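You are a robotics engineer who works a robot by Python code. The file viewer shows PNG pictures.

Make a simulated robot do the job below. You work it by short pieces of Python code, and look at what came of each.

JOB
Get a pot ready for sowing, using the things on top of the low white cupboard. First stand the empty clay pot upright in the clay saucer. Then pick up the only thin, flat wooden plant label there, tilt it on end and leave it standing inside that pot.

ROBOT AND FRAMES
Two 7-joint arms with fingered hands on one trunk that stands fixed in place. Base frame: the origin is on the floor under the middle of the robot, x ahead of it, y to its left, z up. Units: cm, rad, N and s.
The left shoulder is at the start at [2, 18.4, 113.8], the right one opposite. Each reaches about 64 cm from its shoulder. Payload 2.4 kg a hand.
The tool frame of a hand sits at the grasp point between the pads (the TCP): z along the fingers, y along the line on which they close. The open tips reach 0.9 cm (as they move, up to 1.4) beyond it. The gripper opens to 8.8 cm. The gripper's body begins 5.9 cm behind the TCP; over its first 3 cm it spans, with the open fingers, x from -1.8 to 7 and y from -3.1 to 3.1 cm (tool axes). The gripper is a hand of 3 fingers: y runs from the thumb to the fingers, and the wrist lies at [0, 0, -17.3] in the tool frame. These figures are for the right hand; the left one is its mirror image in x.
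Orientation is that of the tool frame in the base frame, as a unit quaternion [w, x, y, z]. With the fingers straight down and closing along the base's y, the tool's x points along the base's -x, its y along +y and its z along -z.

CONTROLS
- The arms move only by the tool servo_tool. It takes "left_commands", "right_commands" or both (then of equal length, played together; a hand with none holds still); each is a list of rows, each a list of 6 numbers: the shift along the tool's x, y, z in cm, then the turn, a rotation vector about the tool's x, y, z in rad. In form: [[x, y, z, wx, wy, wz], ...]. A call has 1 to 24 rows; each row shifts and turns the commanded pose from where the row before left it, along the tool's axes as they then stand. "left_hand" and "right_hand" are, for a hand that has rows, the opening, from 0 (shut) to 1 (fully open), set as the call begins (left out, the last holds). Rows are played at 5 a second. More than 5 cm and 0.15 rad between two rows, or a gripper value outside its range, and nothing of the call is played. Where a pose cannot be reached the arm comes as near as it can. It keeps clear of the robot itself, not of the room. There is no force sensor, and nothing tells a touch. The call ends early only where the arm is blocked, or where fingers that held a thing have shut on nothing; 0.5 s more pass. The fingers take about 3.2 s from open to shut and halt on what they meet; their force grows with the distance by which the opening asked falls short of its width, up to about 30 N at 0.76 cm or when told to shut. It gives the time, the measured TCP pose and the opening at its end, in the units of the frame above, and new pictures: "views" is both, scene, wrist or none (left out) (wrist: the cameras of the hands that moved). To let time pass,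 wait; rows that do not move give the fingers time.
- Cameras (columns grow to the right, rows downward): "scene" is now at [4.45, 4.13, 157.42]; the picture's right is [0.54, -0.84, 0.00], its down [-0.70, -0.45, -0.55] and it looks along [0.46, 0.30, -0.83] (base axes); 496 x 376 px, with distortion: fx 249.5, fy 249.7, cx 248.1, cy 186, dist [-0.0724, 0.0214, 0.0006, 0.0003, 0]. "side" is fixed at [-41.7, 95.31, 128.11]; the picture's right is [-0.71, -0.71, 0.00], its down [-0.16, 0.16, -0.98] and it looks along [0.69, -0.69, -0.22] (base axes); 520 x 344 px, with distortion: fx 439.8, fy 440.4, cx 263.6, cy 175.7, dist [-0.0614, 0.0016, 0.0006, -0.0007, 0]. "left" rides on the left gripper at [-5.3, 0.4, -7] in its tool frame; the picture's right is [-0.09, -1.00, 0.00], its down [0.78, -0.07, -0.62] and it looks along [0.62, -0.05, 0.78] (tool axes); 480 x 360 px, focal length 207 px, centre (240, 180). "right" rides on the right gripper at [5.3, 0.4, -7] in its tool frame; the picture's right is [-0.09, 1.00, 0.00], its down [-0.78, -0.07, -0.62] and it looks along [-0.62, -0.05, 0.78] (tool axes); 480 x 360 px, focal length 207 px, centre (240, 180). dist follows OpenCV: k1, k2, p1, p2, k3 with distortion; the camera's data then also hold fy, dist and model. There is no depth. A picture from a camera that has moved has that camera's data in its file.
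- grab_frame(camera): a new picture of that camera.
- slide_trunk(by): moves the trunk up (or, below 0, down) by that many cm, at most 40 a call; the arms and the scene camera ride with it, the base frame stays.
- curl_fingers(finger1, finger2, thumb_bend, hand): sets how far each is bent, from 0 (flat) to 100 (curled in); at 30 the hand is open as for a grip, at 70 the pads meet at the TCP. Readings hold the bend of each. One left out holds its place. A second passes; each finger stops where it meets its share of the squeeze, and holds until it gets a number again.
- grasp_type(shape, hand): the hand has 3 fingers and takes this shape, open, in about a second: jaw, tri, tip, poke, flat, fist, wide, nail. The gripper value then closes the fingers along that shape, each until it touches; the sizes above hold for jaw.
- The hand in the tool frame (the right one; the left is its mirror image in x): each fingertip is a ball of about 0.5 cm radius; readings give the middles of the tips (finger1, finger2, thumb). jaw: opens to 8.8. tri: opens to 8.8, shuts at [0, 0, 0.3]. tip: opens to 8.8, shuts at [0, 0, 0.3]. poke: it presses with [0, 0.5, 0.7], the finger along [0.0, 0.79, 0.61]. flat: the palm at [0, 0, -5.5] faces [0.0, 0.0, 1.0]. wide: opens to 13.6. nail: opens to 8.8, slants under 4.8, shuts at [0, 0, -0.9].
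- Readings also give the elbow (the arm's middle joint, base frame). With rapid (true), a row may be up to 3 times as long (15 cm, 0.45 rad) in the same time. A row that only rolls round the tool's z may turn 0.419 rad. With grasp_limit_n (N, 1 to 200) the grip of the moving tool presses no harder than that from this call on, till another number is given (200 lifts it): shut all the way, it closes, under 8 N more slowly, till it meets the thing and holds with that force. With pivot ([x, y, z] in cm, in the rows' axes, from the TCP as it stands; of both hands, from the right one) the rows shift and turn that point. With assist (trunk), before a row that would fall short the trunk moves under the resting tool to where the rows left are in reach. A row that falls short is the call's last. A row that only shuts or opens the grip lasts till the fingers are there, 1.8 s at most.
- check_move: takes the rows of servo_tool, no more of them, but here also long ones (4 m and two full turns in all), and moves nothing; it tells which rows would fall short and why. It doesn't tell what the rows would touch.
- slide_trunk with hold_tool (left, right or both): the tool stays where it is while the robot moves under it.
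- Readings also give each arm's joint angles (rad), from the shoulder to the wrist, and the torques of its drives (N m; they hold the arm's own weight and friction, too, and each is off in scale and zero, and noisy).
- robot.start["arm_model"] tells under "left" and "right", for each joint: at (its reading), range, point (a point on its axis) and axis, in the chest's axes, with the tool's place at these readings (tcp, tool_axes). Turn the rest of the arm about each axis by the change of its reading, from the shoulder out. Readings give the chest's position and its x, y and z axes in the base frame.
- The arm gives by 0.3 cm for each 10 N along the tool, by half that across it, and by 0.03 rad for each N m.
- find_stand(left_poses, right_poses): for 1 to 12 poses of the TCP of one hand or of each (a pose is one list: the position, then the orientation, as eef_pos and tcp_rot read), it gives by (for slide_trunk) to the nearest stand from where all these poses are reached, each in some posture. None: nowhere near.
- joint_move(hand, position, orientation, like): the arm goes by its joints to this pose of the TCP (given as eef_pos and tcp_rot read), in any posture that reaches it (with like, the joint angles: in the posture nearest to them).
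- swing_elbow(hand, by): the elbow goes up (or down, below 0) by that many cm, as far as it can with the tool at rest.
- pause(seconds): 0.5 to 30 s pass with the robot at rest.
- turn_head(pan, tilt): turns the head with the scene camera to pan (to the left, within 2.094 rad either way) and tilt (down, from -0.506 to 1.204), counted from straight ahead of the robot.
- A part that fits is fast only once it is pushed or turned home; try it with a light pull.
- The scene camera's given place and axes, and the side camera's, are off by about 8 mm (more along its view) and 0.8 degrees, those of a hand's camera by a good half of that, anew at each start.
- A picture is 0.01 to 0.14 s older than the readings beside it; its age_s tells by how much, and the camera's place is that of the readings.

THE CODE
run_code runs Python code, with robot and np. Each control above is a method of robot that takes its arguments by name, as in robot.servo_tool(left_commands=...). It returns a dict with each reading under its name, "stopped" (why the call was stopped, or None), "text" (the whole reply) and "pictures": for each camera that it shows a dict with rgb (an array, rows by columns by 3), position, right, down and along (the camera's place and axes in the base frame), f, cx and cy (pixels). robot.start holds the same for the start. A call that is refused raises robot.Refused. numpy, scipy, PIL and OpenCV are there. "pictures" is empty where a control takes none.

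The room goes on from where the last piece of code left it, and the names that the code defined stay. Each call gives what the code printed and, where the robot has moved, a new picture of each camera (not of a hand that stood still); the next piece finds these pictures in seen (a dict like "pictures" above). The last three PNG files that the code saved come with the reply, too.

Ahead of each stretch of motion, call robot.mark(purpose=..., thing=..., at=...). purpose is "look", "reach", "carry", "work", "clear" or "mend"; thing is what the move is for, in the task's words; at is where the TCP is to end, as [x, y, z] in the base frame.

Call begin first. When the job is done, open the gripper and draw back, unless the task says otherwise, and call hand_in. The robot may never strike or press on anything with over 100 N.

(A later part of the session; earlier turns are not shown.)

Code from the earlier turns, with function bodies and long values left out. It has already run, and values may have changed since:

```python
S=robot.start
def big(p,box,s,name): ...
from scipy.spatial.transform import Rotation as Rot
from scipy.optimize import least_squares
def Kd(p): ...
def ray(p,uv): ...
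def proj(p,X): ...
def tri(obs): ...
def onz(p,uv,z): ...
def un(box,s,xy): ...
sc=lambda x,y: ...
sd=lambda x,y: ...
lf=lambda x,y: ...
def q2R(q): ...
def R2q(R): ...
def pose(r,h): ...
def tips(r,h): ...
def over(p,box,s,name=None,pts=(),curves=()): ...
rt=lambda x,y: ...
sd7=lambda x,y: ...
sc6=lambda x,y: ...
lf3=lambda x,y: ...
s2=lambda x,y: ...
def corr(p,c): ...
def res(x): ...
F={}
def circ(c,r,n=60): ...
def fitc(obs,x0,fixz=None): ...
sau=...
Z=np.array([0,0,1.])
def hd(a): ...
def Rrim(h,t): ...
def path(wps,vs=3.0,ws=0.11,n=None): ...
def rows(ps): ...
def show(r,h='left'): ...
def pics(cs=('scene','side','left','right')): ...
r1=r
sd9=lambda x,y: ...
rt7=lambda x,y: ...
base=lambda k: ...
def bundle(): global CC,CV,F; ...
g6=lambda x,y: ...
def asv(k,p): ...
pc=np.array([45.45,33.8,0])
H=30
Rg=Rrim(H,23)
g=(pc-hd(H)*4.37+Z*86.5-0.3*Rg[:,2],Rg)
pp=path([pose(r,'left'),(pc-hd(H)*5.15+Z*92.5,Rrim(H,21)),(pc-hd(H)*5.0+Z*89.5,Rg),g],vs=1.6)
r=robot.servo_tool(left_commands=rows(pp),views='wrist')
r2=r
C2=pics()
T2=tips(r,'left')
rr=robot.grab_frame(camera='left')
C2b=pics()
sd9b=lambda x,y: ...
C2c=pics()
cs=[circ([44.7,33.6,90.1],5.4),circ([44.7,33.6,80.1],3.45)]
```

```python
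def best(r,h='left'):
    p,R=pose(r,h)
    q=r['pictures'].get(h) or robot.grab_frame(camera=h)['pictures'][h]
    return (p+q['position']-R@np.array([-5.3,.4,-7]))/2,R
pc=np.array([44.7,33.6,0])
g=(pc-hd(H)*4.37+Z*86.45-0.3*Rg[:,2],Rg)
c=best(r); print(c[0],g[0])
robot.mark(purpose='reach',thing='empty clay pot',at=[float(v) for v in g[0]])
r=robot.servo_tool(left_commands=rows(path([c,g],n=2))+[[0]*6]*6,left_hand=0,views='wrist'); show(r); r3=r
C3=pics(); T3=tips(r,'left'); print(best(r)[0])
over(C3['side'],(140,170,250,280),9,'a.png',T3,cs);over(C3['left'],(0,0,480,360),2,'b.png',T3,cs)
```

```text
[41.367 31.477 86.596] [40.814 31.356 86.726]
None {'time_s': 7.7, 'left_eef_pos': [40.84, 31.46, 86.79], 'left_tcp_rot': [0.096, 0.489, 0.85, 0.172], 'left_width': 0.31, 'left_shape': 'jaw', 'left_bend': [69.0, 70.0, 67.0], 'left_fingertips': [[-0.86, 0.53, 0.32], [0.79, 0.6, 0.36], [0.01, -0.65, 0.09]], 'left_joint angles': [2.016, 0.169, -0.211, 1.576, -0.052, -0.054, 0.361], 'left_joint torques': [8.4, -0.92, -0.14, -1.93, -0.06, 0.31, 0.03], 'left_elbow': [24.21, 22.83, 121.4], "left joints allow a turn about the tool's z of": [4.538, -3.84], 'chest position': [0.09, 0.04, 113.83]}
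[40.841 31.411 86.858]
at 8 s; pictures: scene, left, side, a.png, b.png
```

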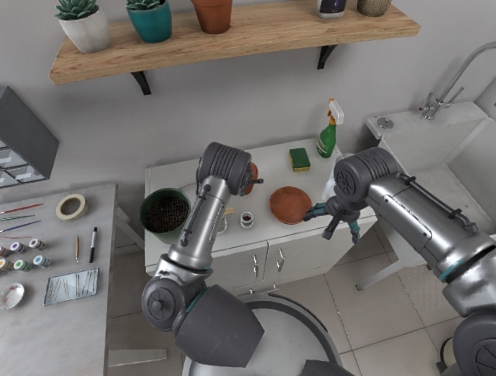

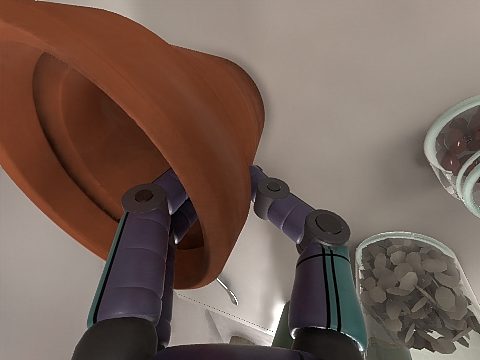

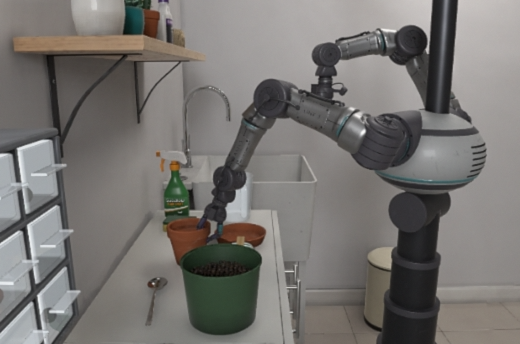

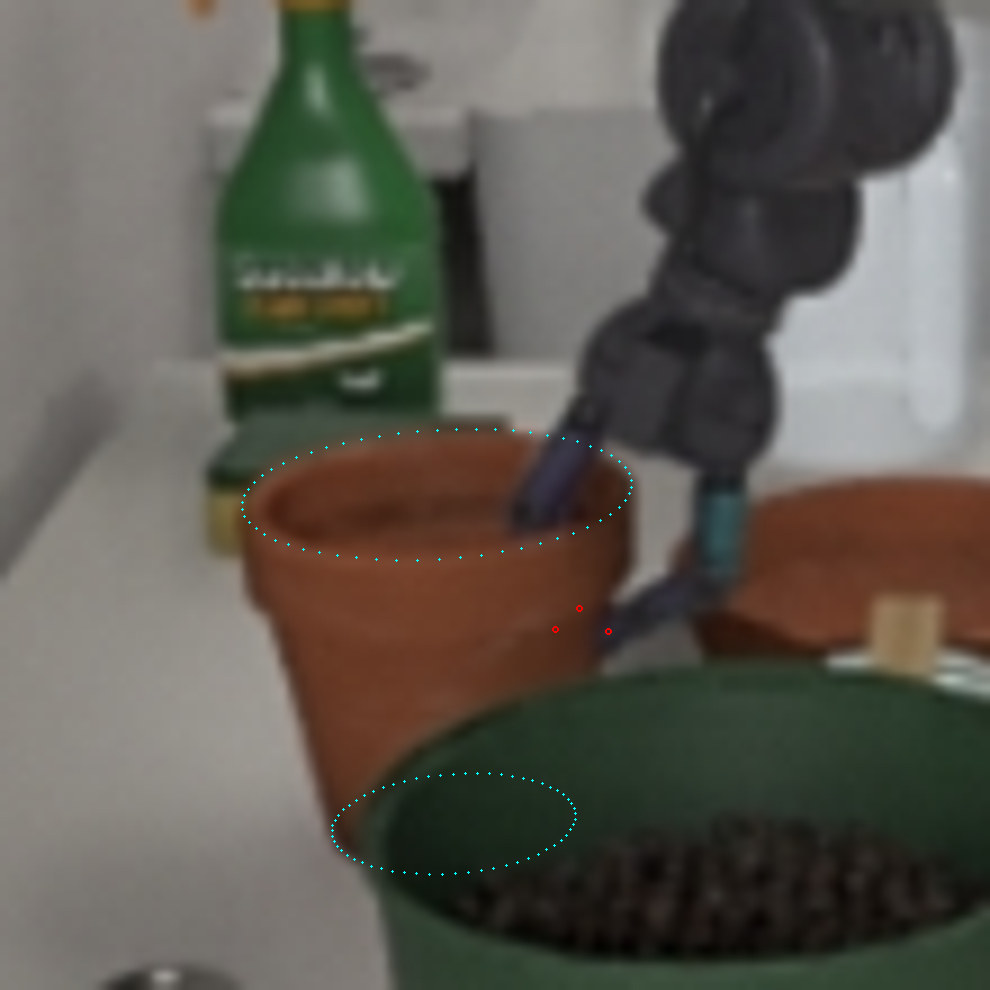

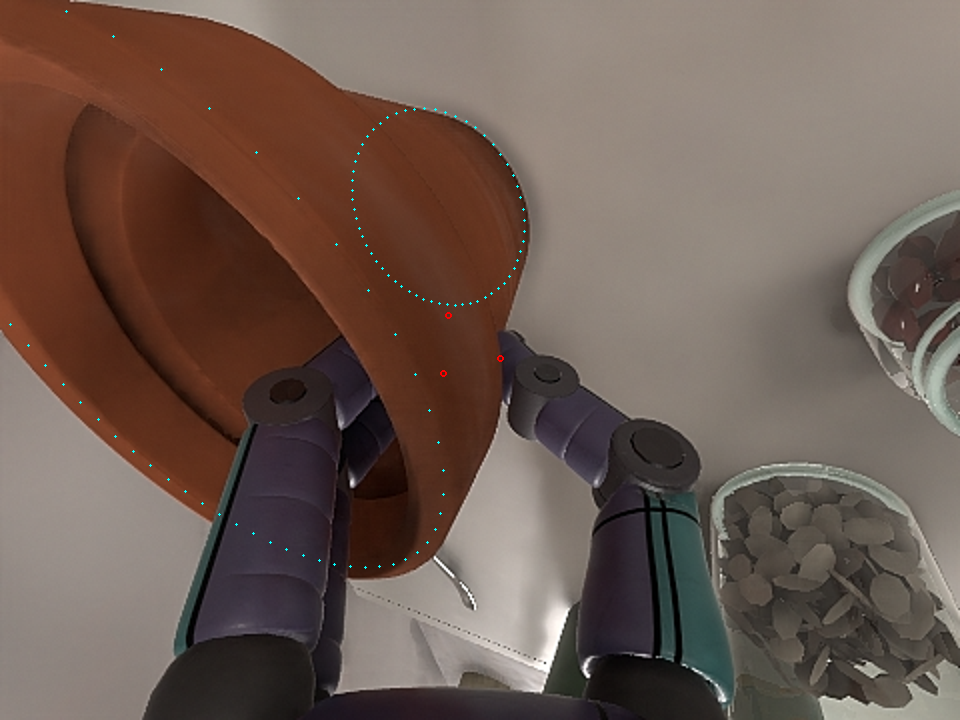

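```python
c=best(r); up=(c[0]+Z*3.0,c[1])
robot.mark(purpose='carry',thing='empty clay pot',at=[41.6,14.2,87.3])
r=robot.servo_tool(left_commands=rows(path([c,up],n=6)),views='wrist'); show(r); r4=r
C4=pics(); T4=tips(r,'left'); print(best(r)[0])
d=best(r)[0]-c[0]; cs4=[a+d for a in cs]
over(C4['side'],(140,170,250,280),9,'a.png',T4,cs4);over(C4['left'],(0,0,480,360),2,'b.png',T4,cs4);over(C4['right'],(340,110,480,250),7,'c.png',T4,cs4)
```

```text
None {'time_s': 9.5, 'left_eef_pos': [41.02, 31.57, 89.84], 'left_tcp_rot': [0.096, 0.489, 0.85, 0.174], 'left_width': 0.38, 'left_shape': 'jaw', 'left_bend': [68.0, 68.0, 67.0], 'left_fingertips': [[-0.65, 0.73, 0.35], [0.84, 0.67, 0.43], [-0.07, -0.57, 0.15]], 'left_joint angles': [2.126, 0.159, -0.229, 1.635, -0.058, -0.103, 0.353], 'left_joint torques': [9.68, -2.05, -0.5, -2.67, 0.0, 0.77, 0.08], 'left_elbow': [23.44, 22.65, 124.15], "left joints allow a turn about the tool's z of": [4.363, -3.84], 'chest position': [-0.02, 0.02, 113.89]}
[40.931 31.497 89.922]
at 9 s; pictures: scene, left, side, a.png, b.png, c.png
```

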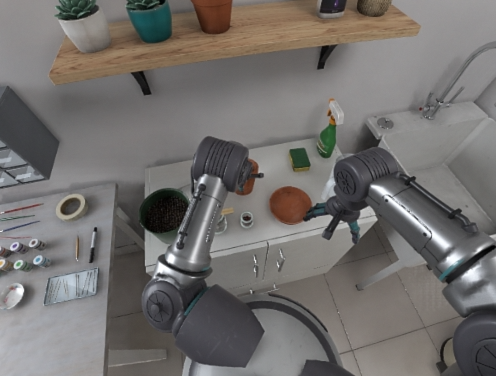

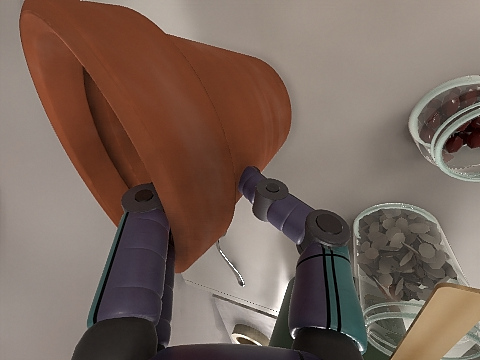

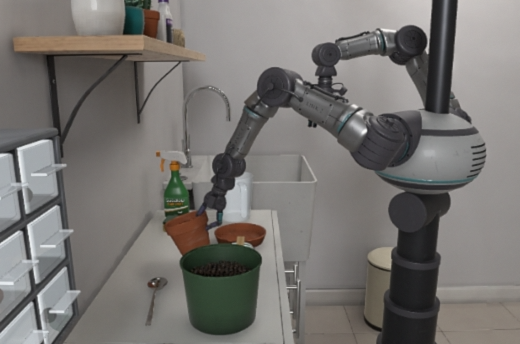

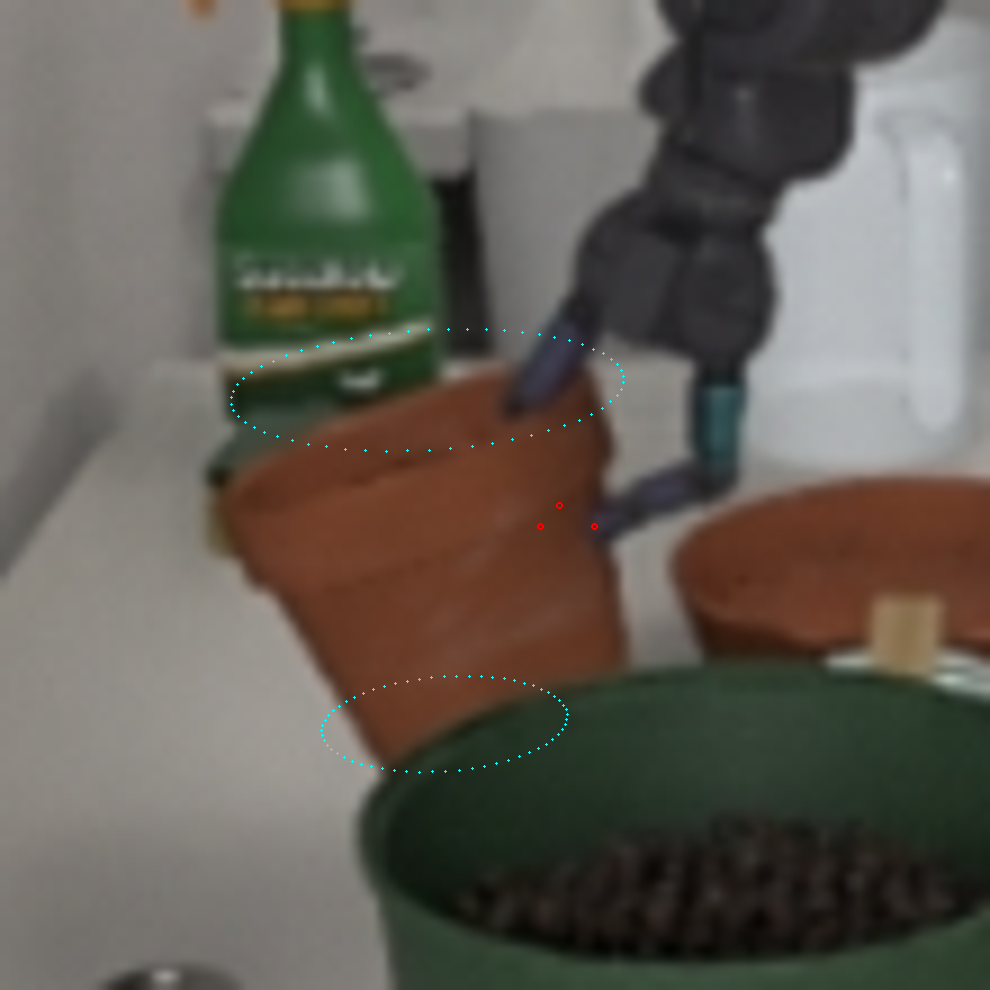

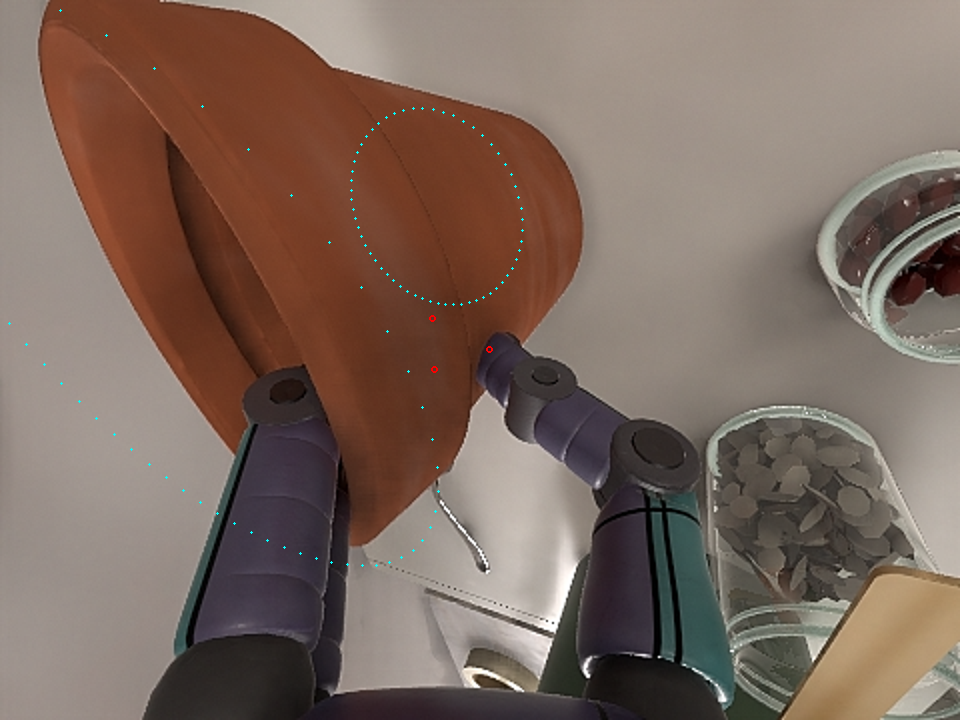

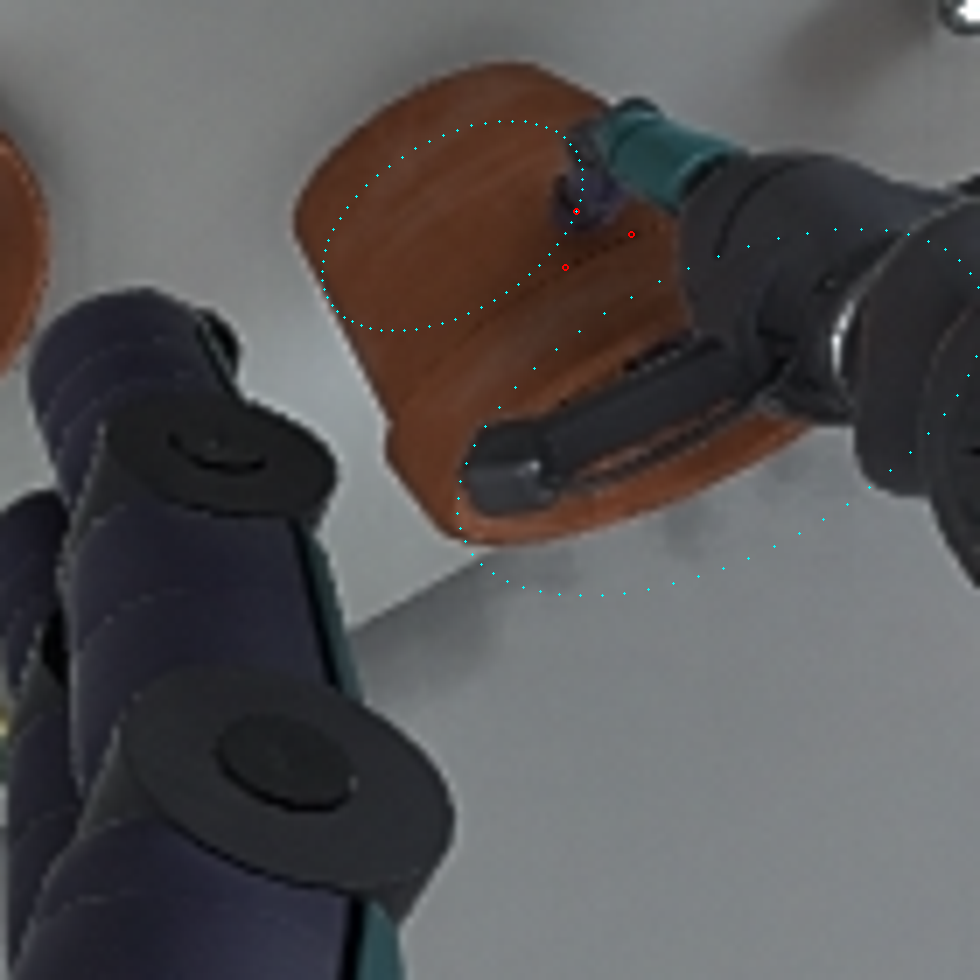

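```python
PM={'rim':(10.0,5.42),'col':(7.85,5.35),'base':(0.15,3.48)}
def potc(x,k,n=360):
    R=Rot.from_rotvec([x[3],x[4],0]).as_matrix(); z,rad=PM[k]; return circ([0,0,z],rad,n)@R.T+x[:3]
def fitpot(obs,x0):
    def rs(x):
        out=[]
        for p,k,uvs,s in obs:
            Q=proj(p,potc(x,k))
            for uv in uvs:
                i=np.argmin(np.linalg.norm(Q-uv,axis=1)); t=Q[(i+1)%360]-Q[i-1]; t/=np.linalg.norm(t); d=uv-Q[i]
                out.append((t[0]*d[1]-t[1]*d[0])/s)
        return np.array(out)
    o=least_squares(rs,x0); return o.x,np.sqrt(np.mean(o.fun**2))
m=lambda f,l:[f(*a) for a in l]
obs=[(C4['left'],'rim',m(s2,[(39,50),(70,165),(130,290),(200,400),(358,546)]),3),(C4['left'],'col',m(s2,[(240,12),(290,35),(380,120),(440,240),(468,400)]),4),(C4['left'],'base',m(s2,[(520,115),(560,150),(582,225),(570,280)]),2),
(C4['side'],'rim',m(sd9b,[(218,505),(400,395),(500,365)]),.7),(C4['side'],'col',m(sd9b,[(250,585),(610,460)]),.7),
(C4['right'],'base',m(rt7,[(294,215),(350,135),(430,80),(510,63)]),1),(C4['right'],'rim',m(rt7,[(480,546),(620,520),(780,450)]),1)]
x,e=fitpot(obs,[43,32.7,82,-.15,.25]); print(x,e,np.degrees(np.linalg.norm(x[3:])),np.degrees(np.arctan2(-x[3],x[4])),potc(x,'base')[:,2].min())
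cs4=[potc(x,k,60) for k in PM]
over(C4['side'],(140,170,280,280),7,'a.png',T4,cs4+[circ(sau[:3],sau[3])]);over(C4['left'],(0,0,480,360),2,'b.png',T4,cs4)
sau,e=fitc([(CV['scene'],[sc(497,465),sc(595,380),sc(690,425),sc(600,570),sc(525,530),sc(530,402)]),(CV['side'],[sd(472,364),sd(731,354),sd(602,314)]),(CV['right'],[rt(80,790),rt(230,905),rt(436,720),rt(290,603),rt(380,835),rt(390,635)])],[45.5,15,82.7,7.5]); print('saucer',sau,e)
print('floor',fitc([(CV['scene'],[sc(590,411),sc(660,440),sc(545,425),sc(685,480)]),(CV['right'],[rt(230,853),rt(330,812),rt(378,720),rt(140,825),rt(105,765)])],[46,15,80.5,6]))
over(C4['right'],(260,100,370,200),9,'c.png',(),[circ(sau[:3],sau[3]),circ([sau[0],sau[1],80.5],6.1)])
```

```text
[42.988 32.466 82.268 -0.159  0.235] 0.6473507004990923 16.259107770565535 33.97445976892725 81.43774236205383
saucer [45.982 14.843 82.809  7.469] 0.26059652480095397
floor (array([46.787, 15.294, 79.29 ,  6.2  ]), np.float64(0.3131016575618059))
at 9 s; pictures: a.png, b.png, c.png
```

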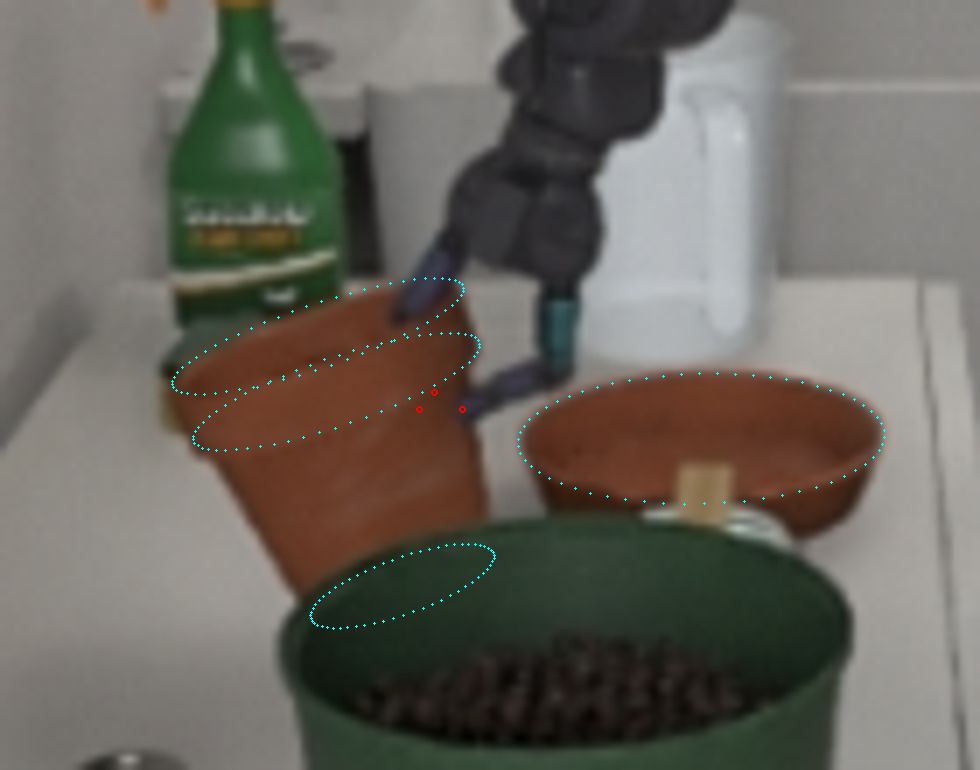

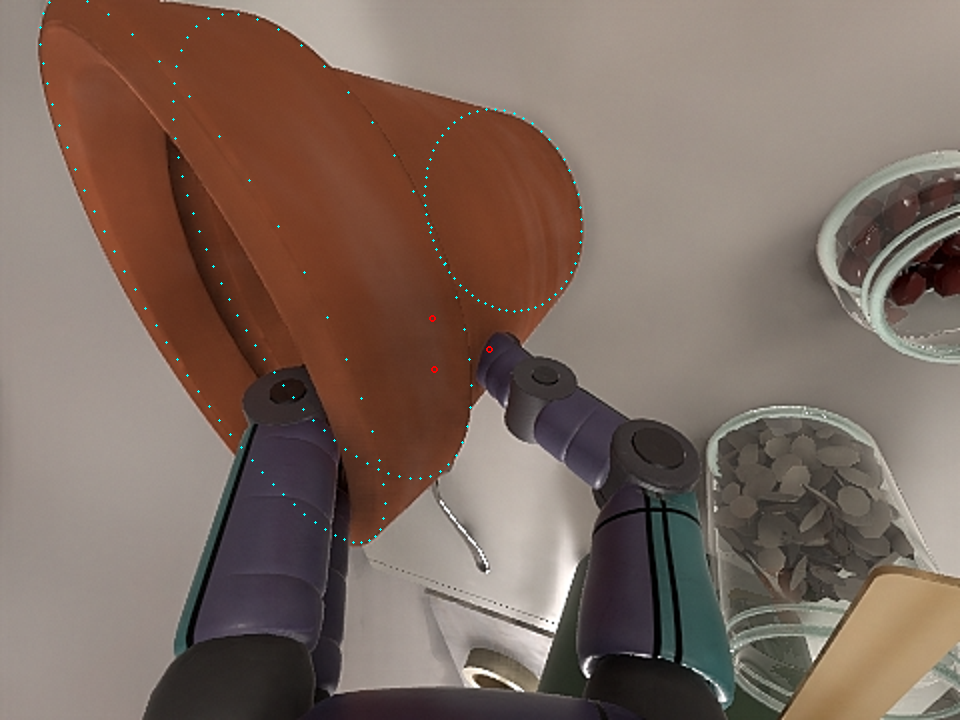

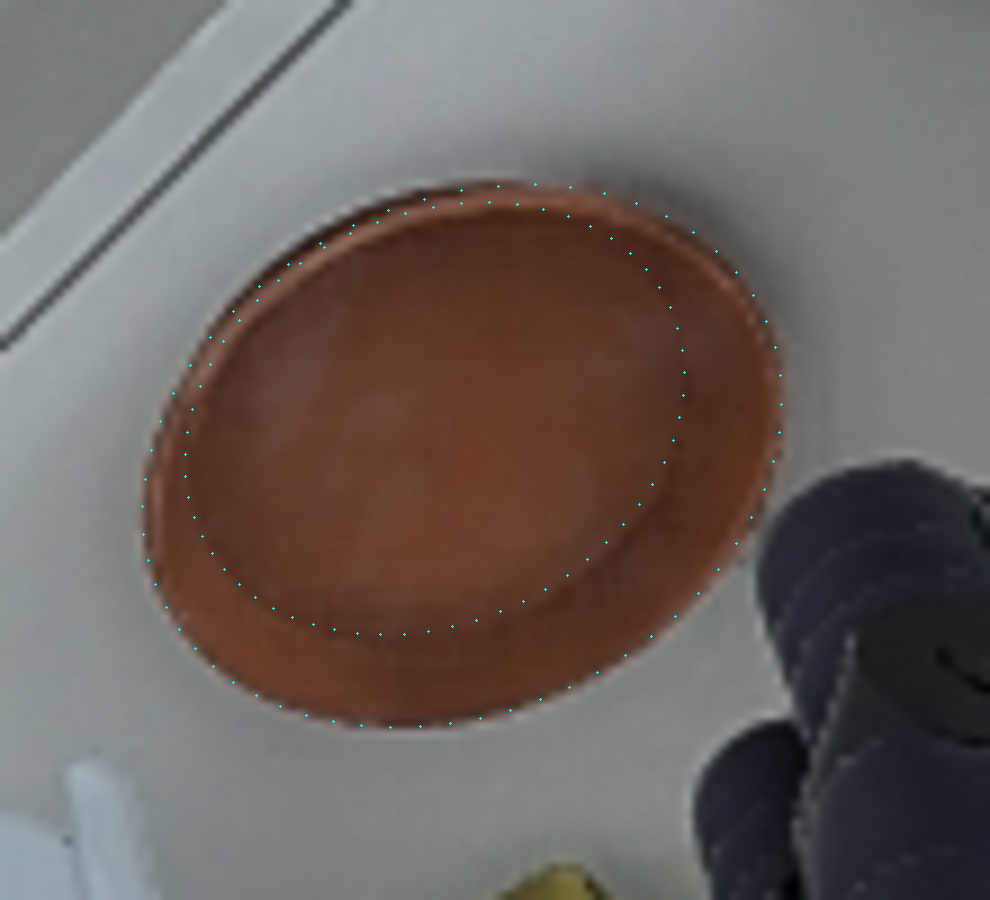

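```python
c=best(r)
Rpot=Rot.from_rotvec([x[3],x[4],0]).as_matrix()
def handfor(basepos,yaw,frac=1.0):
    D=Rot.from_euler('z',yaw,degrees=True).as_matrix()@Rot.from_rotvec([-x[3]*frac,-x[4]*frac,0]).as_matrix()
    return (np.array(basepos)+D@(c[0]-x[:3]),D@c[1])
scn=np.array([46.0,14.85,0])
w=[c,handfor([44.4,28.0,85.2],-8,.7),handfor([45.8,18.0,85.5],-25),handfor(scn+Z*82.2,-28)]
pp=path(w,vs=1.8,ws=.06); print(len(pp),w[-1][0])
t=robot.check_move(left_commands=rows(pp))['text']; print(t)
if t.startswith('every'):
    robot.mark(purpose='carry',thing='empty clay pot',at=[float(v) for v in w[-1][0]-Z*1.7])
    r=robot.servo_tool(left_commands=rows(pp),views='wrist'); show(r); r5=r
    C5=pics(); T5=tips(r,'left'); print(best(r)[0])
    cs5=[potc(np.r_[scn+Z*82.2,0,0],k,60) for k in PM]+[circ(sau[:3],sau[3])]
    over(C5['side'],(195,165,295,265),10,'a.png',T5,cs5);over(C5['left'],(0,0,480,360),2,'b.png',T5,cs5);over(C5['right'],(260,100,390,230),8,'c.png',T5,cs5)
```

```text
15 [41.687 14.748 88.918]
every row is in reach
left fingertips at the last pose, as now bent (base frame): [[42.4, 13.9, 89.0], [42.4, 15.5, 89.1], [41.2, 14.7, 88.4]]
None {'time_s': 12.6, 'left_eef_pos': [41.67, 14.74, 89.0], 'left_tcp_rot': [0.226, 0.654, 0.678, 0.25], 'left_width': 0.28, 'left_shape': 'jaw', 'left_bend': [69.0, 69.0, 67.0], 'left_fingertips': [[-0.8, 0.59, 0.38], [0.81, 0.61, 0.37], [-0.07, -0.57, 0.15]], 'left_joint angles': [2.105, -0.258, -0.016, 1.895, 0.15, 0.466, 0.143], 'left_joint torques': [9.54, 0.35, -0.52, -2.08, 0.01, 1.11, 0.09], 'left_elbow': [23.47, 12.45, 122.98], "left joints allow a turn about the tool's z of": [0.524, -5.411], 'chest position': [-0.02, -0.01, 113.87]}
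[41.64  14.68  88.977]
at 13 s; pictures: scene, left, side, a.png, b.png, c.png
```

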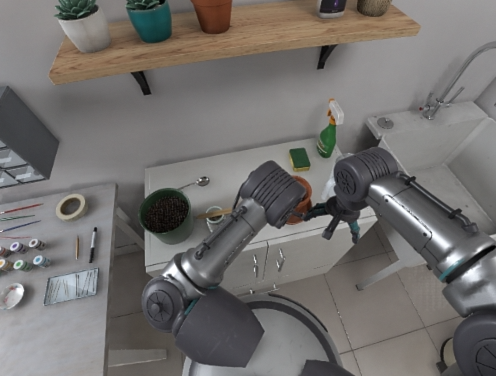

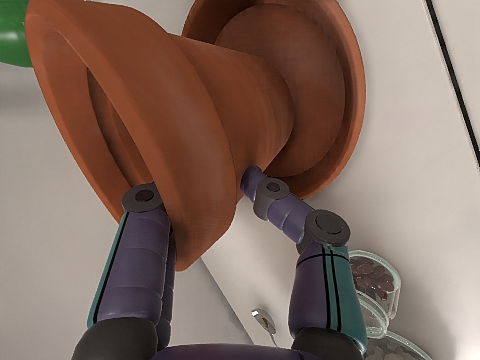

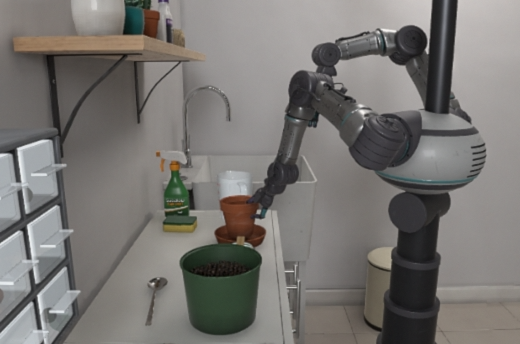

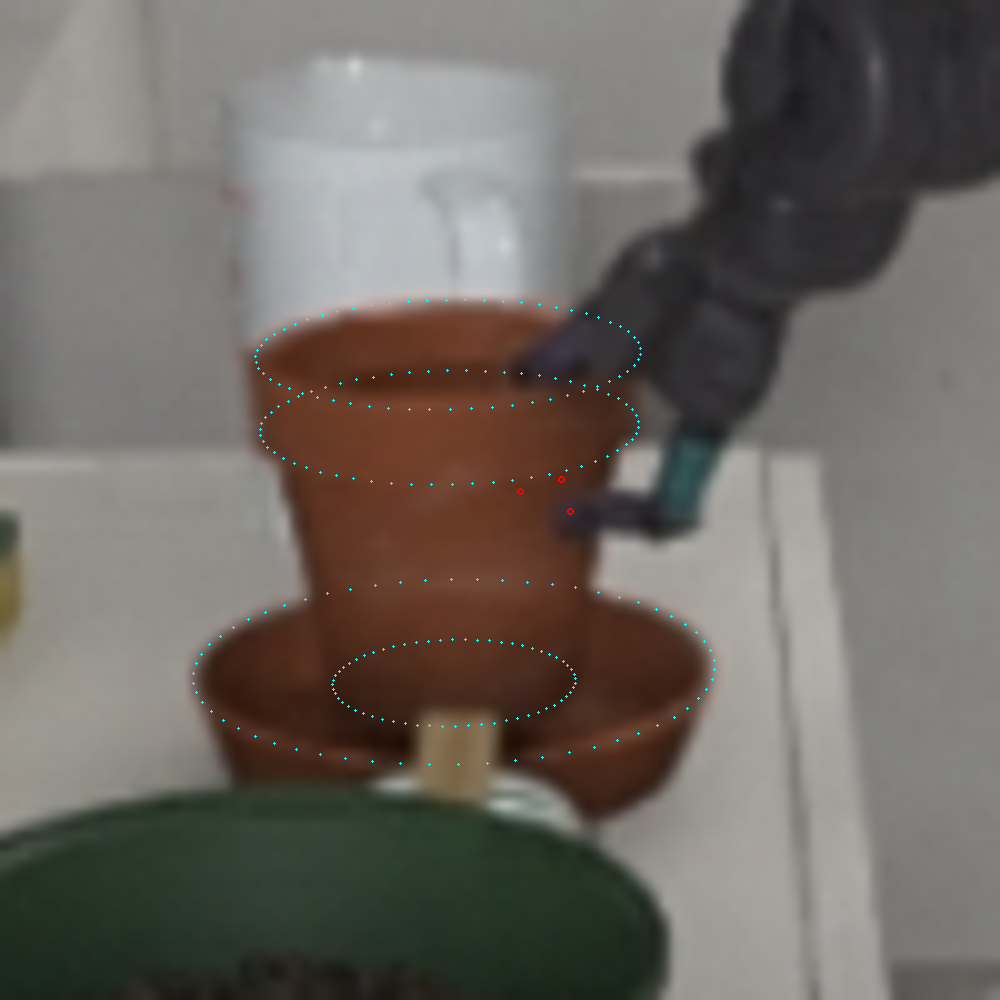

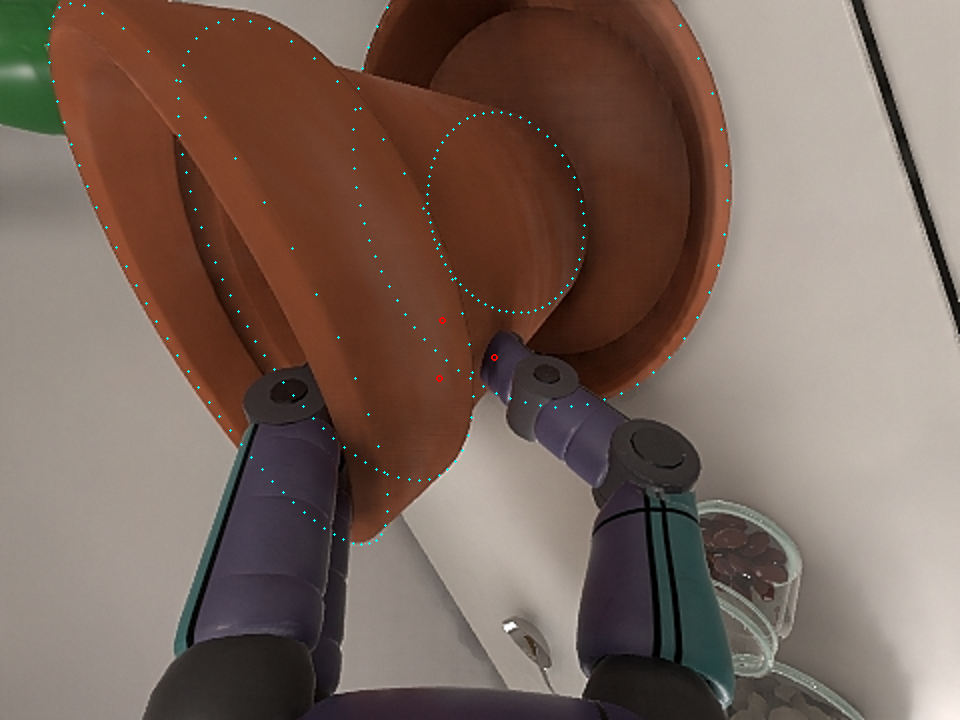

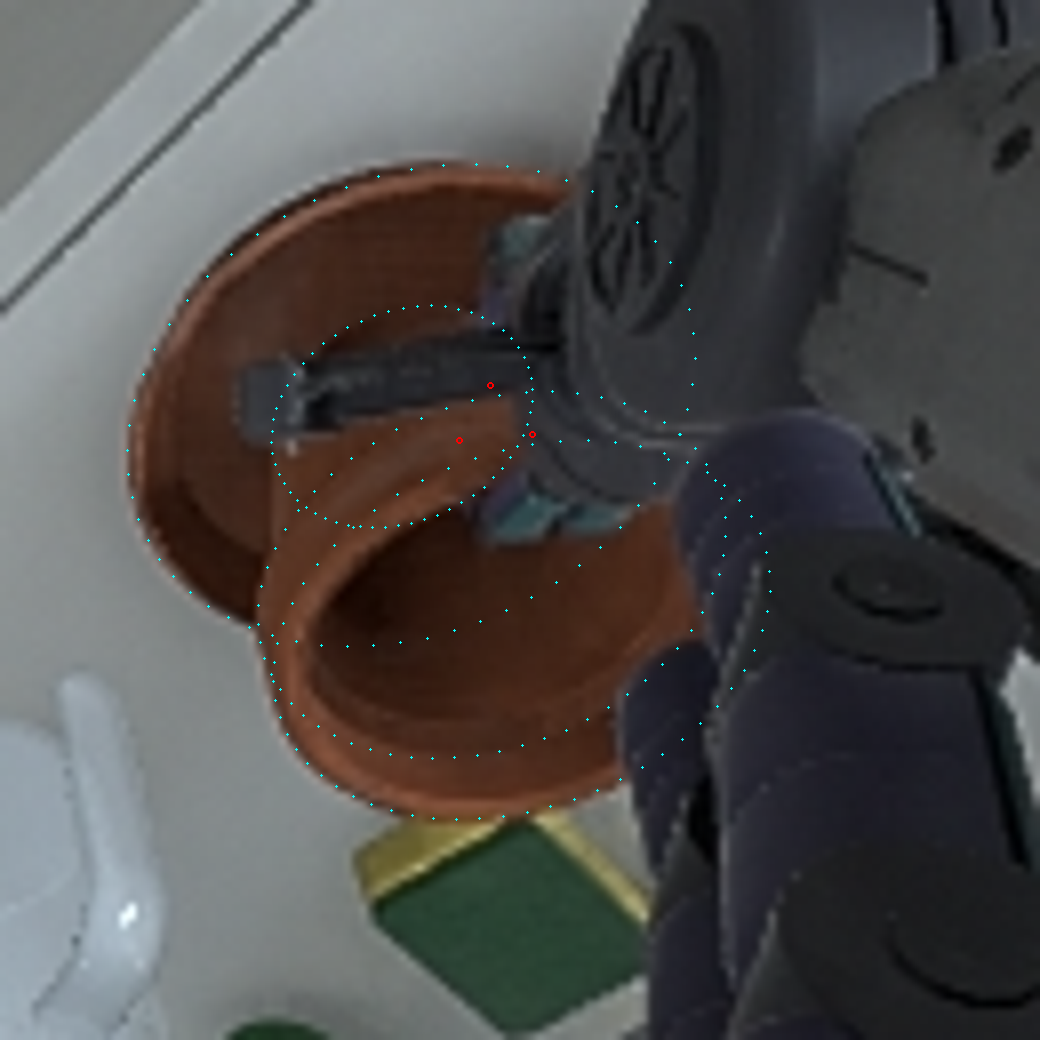

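```python
fl=m(s2,[(433,85),(470,28),(540,6),(620,42),(668,110),(690,190),(670,288),(620,340),(560,354)])
rm=m(s2,[(390,2),(367,55),(680,3),(715,80),(732,180),(720,280),(680,355),(630,392)])
print(fitc([(C5['left'],rm)],[46,14.8,82.75,7.4],fixz=82.75))
for zz in (80,80.3,80.6,80.9): print(zz,fitc([(C5['left'],fl)],[46,14.8,zz,6.1],fixz=zz))
print(fitc([(C5['left'],fl),(CV['scene'],[sc(590,411),sc(660,440),sc(545,425),sc(685,480)]),(CV['right'],[rt(230,853),rt(330,812),rt(378,720),rt(140,825),rt(105,765)])],[46,15,80.5,6]))
```

```text
(array([ 45.938,  14.812, -13.367,   7.557]), np.float64(0.9485189685319587))
80 (array([46.533, 15.283, 80.183,  6.485]), np.float64(1.423177567443418))
80.3 (array([46.348, 15.149, 80.3  ,  6.35 ]), np.float64(1.4231775674308993))
80.6 (array([46.164, 15.016, 80.6  ,  6.215]), np.float64(1.4231775676333636))
80.9 (array([45.98 , 14.883, 80.923,  6.08 ]), np.float64(1.4231775674516243))
(array([45.777, 14.736, 81.218,  5.93 ]), np.float64(1.086229444529721))
at 13 s; pictures: none, as the robot has not moved
```

```python
c5=best(r); dn=(c5[0]-Z*1.65,c5[1])
robot.mark(purpose='carry',thing='empty clay pot',at=[float(v) for v in dn[0]])
r=robot.servo_tool(left_commands=rows(path([c5,dn],n=4)),views='wrist'); show(r); r6=r
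C6=pics(); T6=tips(r,'left'); print(best(r)[0])
cs6=[potc(np.r_[scn+Z*80.6,0,0],k,60) for k in PM]+[circ(sau[:3],sau[3])]
over(C6['side'],(195,165,295,265),10,'a.png',T6,cs6);over(C6['left'],(0,0,480,360),2,'b.png',T6,cs6)
```

```text
None {'time_s': 13.7, 'left_eef_pos': [41.67, 14.57, 87.45], 'left_tcp_rot': [0.227, 0.653, 0.677, 0.252], 'left_width': 0.31, 'left_shape': 'jaw', 'left_bend': [69.0, 69.0, 67.0], 'left_fingertips': [[-0.8, 0.59, 0.38], [0.81, 0.61, 0.37], [-0.07, -0.57, 0.15]], 'left_joint angles': [2.042, -0.227, 0.003, 1.861, 0.201, 0.503, 0.065], 'left_joint torques': [6.97, 0.36, -0.22, -1.41, -0.02, 0.59, 0.07], 'left_elbow': [23.92, 13.12, 122.18], "left joints allow a turn about the tool's z of": [0.524, -5.411], 'chest position': [0.03, -0.07, 113.74]}
[41.693 14.584 87.461]
at 14 s; pictures: scene, left, side, a.png, b.png
```

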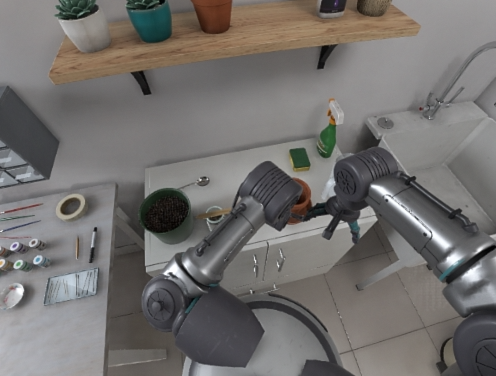

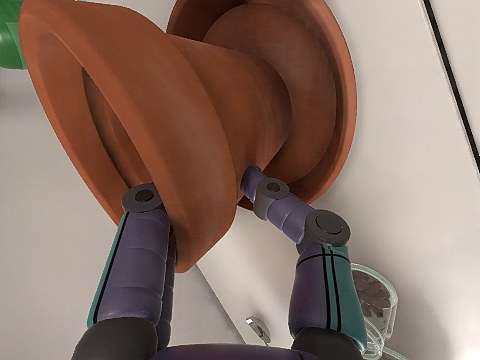

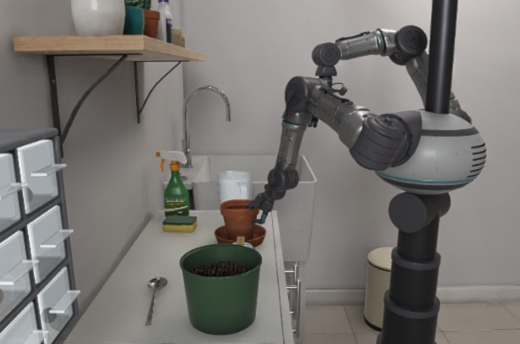

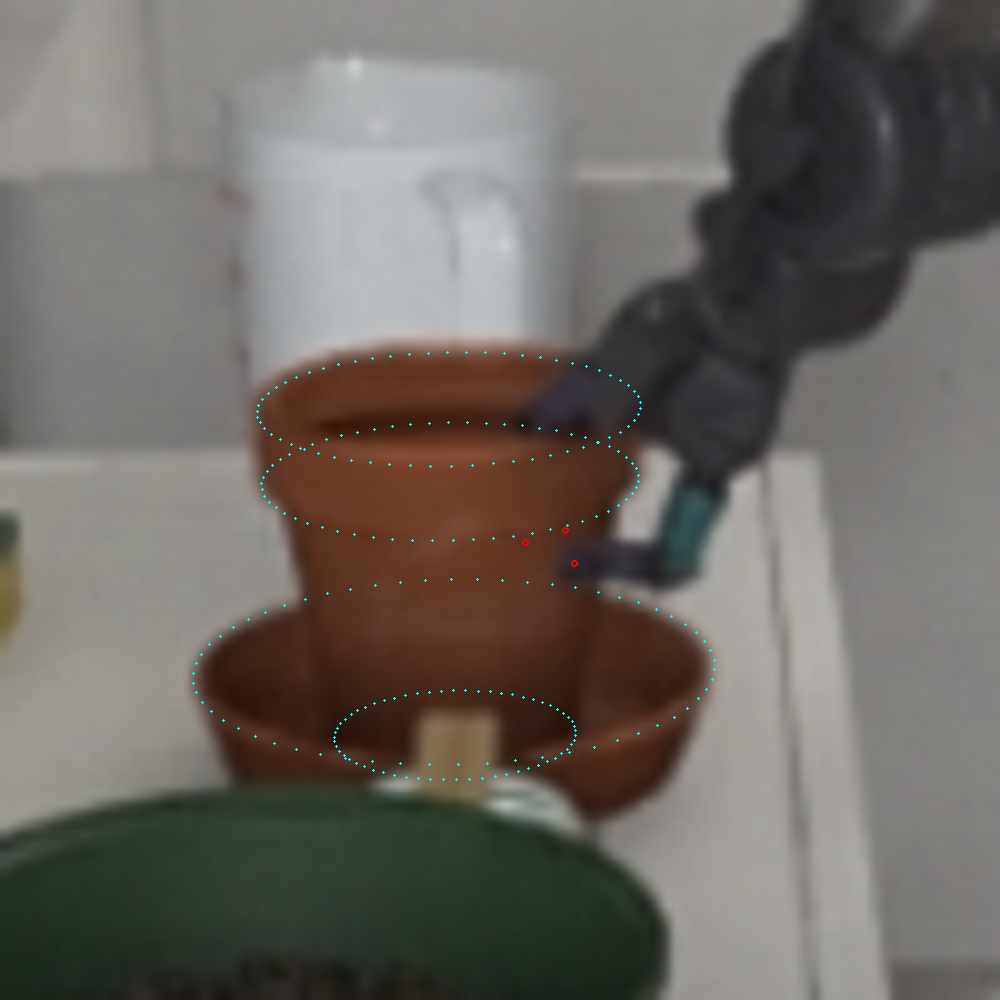

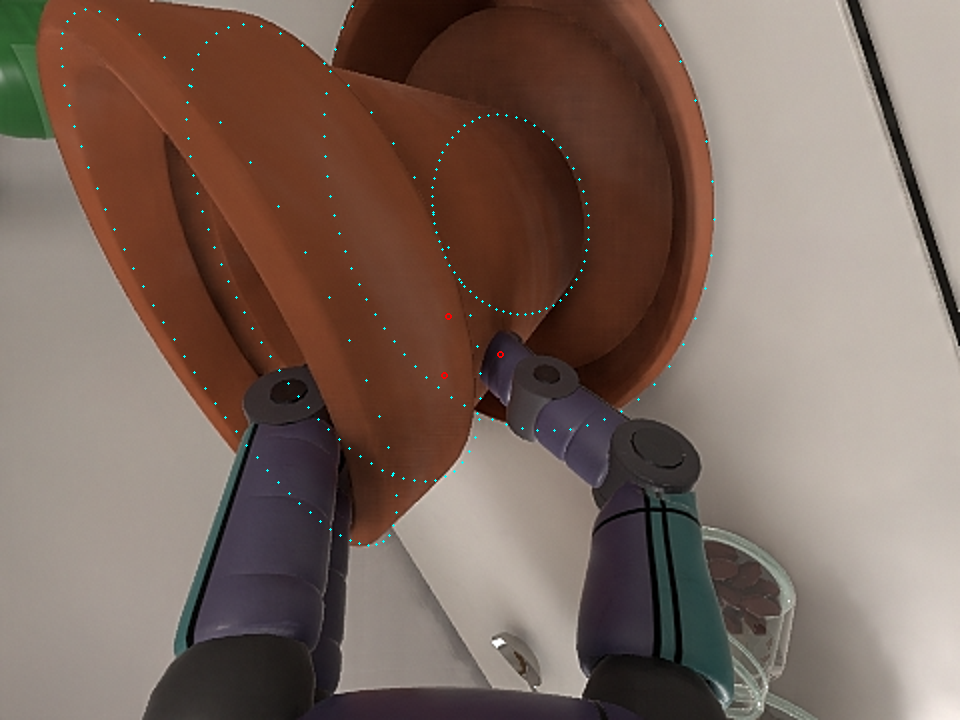

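```python
B=F['blunt'].copy(); dl=F['tip']-B; dl[2]=0; Ll=np.linalg.norm(dl); dl/=Ll; print(Ll,np.degrees(np.arctan2(dl[1],dl[0])))
def Rlab(dl,a):
    a=np.radians(a); z=-Z*np.cos(a)+dl*np.sin(a); xx=dl*np.cos(a)+Z*np.sin(a); return np.stack([xx,np.cross(z,xx),z],1)
RL=Rlab(dl,12); gl=(B+dl*1.5-0.1*Z-0.3*RL[:,2],RL); prel=(gl[0]-RL[:,2]*3.2,RL)
c=best(r); u=hd(2)
w=[c,(c[0]-u*0.65+Z*2.5,Rrim(2,37)),(c[0]-u*1.0+Z*6.3,Rrim(4,31)),(np.array([36.5,20.5,96.8]),Rot.from_matrix([Rrim(4,31),RL]).mean().as_matrix()),prel]
pp=path(w,vs=2.0,ws=.09); print(len(pp),prel[0]); rw=rows(pp)
print(np.array([p[0] for p in pp]))
t=robot.check_move(left_commands=rw)['text']; print(t)
if t.startswith('every'):
    robot.mark(purpose='clear',thing='empty clay pot',at=[float(v) for v in c[0]])
    r=robot.servo_tool(left_commands=[[0]*6],left_hand=0.41); print(r['left_width'],r['stopped'])
    if r['left_width']>3.2:
        robot.mark(purpose='reach',thing='wooden plant label',at=[float(v) for v in gl[0]])
        r=robot.servo_tool(left_commands=rw,views='wrist'); show(r); r7=r
        C7=pics(); T7=tips(r,'left'); print(best(r)[0])
        L=[F['blunt'],F['tip']]; cs7=[potc(np.r_[scn+Z*80.85,0,0],k,60) for k in PM]+[circ(sau[:3],sau[3])]
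        over(C7['side'],(195,175,295,275),10,'a.png',list(T7)+L,cs7);over(C7['left'],(0,0,480,360),3,'b.png',list(T7)+L);over(C7['right'],(260,0,480,220),5,'c.png',list(T7)+L,cs7)
```

```text
11.818741386879092 134.4200073621024
18 [30.513 28.877 92.47 ]
[[41.693 14.584 87.461]
 [41.5   14.578 88.059]
 [41.17  14.566 89.267]
 [40.921 14.556 91.236]
 [40.781 14.55  93.233]
 [40.494 14.663 94.283]
 [39.948 15.314 95.098]
 [39.207 16.391 95.789]
 [38.342 17.722 96.323]
 [37.427 19.134 96.671]
 [36.533 20.453 96.8  ]
 [35.653 21.693 96.678]
 [34.72  23.003 96.299]
 [33.737 24.379 95.676]
 [32.706 25.82  94.822]
 [31.63  27.32  93.749]
 [30.89  28.352 92.919]
 [30.513 28.877 92.47 ]]
every row is in reach
left fingertips at the last pose, as now bent (base frame): [[31.4, 28.9, 91.7], [30.3, 30.0, 92.1], [30.0, 28.6, 92.2]]
3.66 None
None {'time_s': 19.0, 'left_eef_pos': [30.47, 29.02, 92.32], 'left_tcp_rot': [-0.097, 0.385, 0.917, 0.037], 'left_width': 3.64, 'left_shape': 'jaw', 'left_bend': [54.0, 54.0, 53.0], 'left_fingertips': [[-0.78, 2.3, 0.41], [0.82, 2.34, 0.27], [-0.01, -2.41, 0.33]], 'left_joint angles': [2.246, -0.061, -0.389, 1.827, 0.288, -0.602, 0.298], 'left_joint torques': [6.2, -0.98, -0.38, -1.03, -0.07, 0.12, 0.03], 'left_elbow': [22.41, 18.15, 126.94], "left joints allow a turn about the tool's z of": [4.363, -3.142], 'chest position': [0.04, -0.05, 113.73]}
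[30.405 29.061 92.354]
at 19 s; pictures: scene, left, side, a.png, b.png, c.png
```

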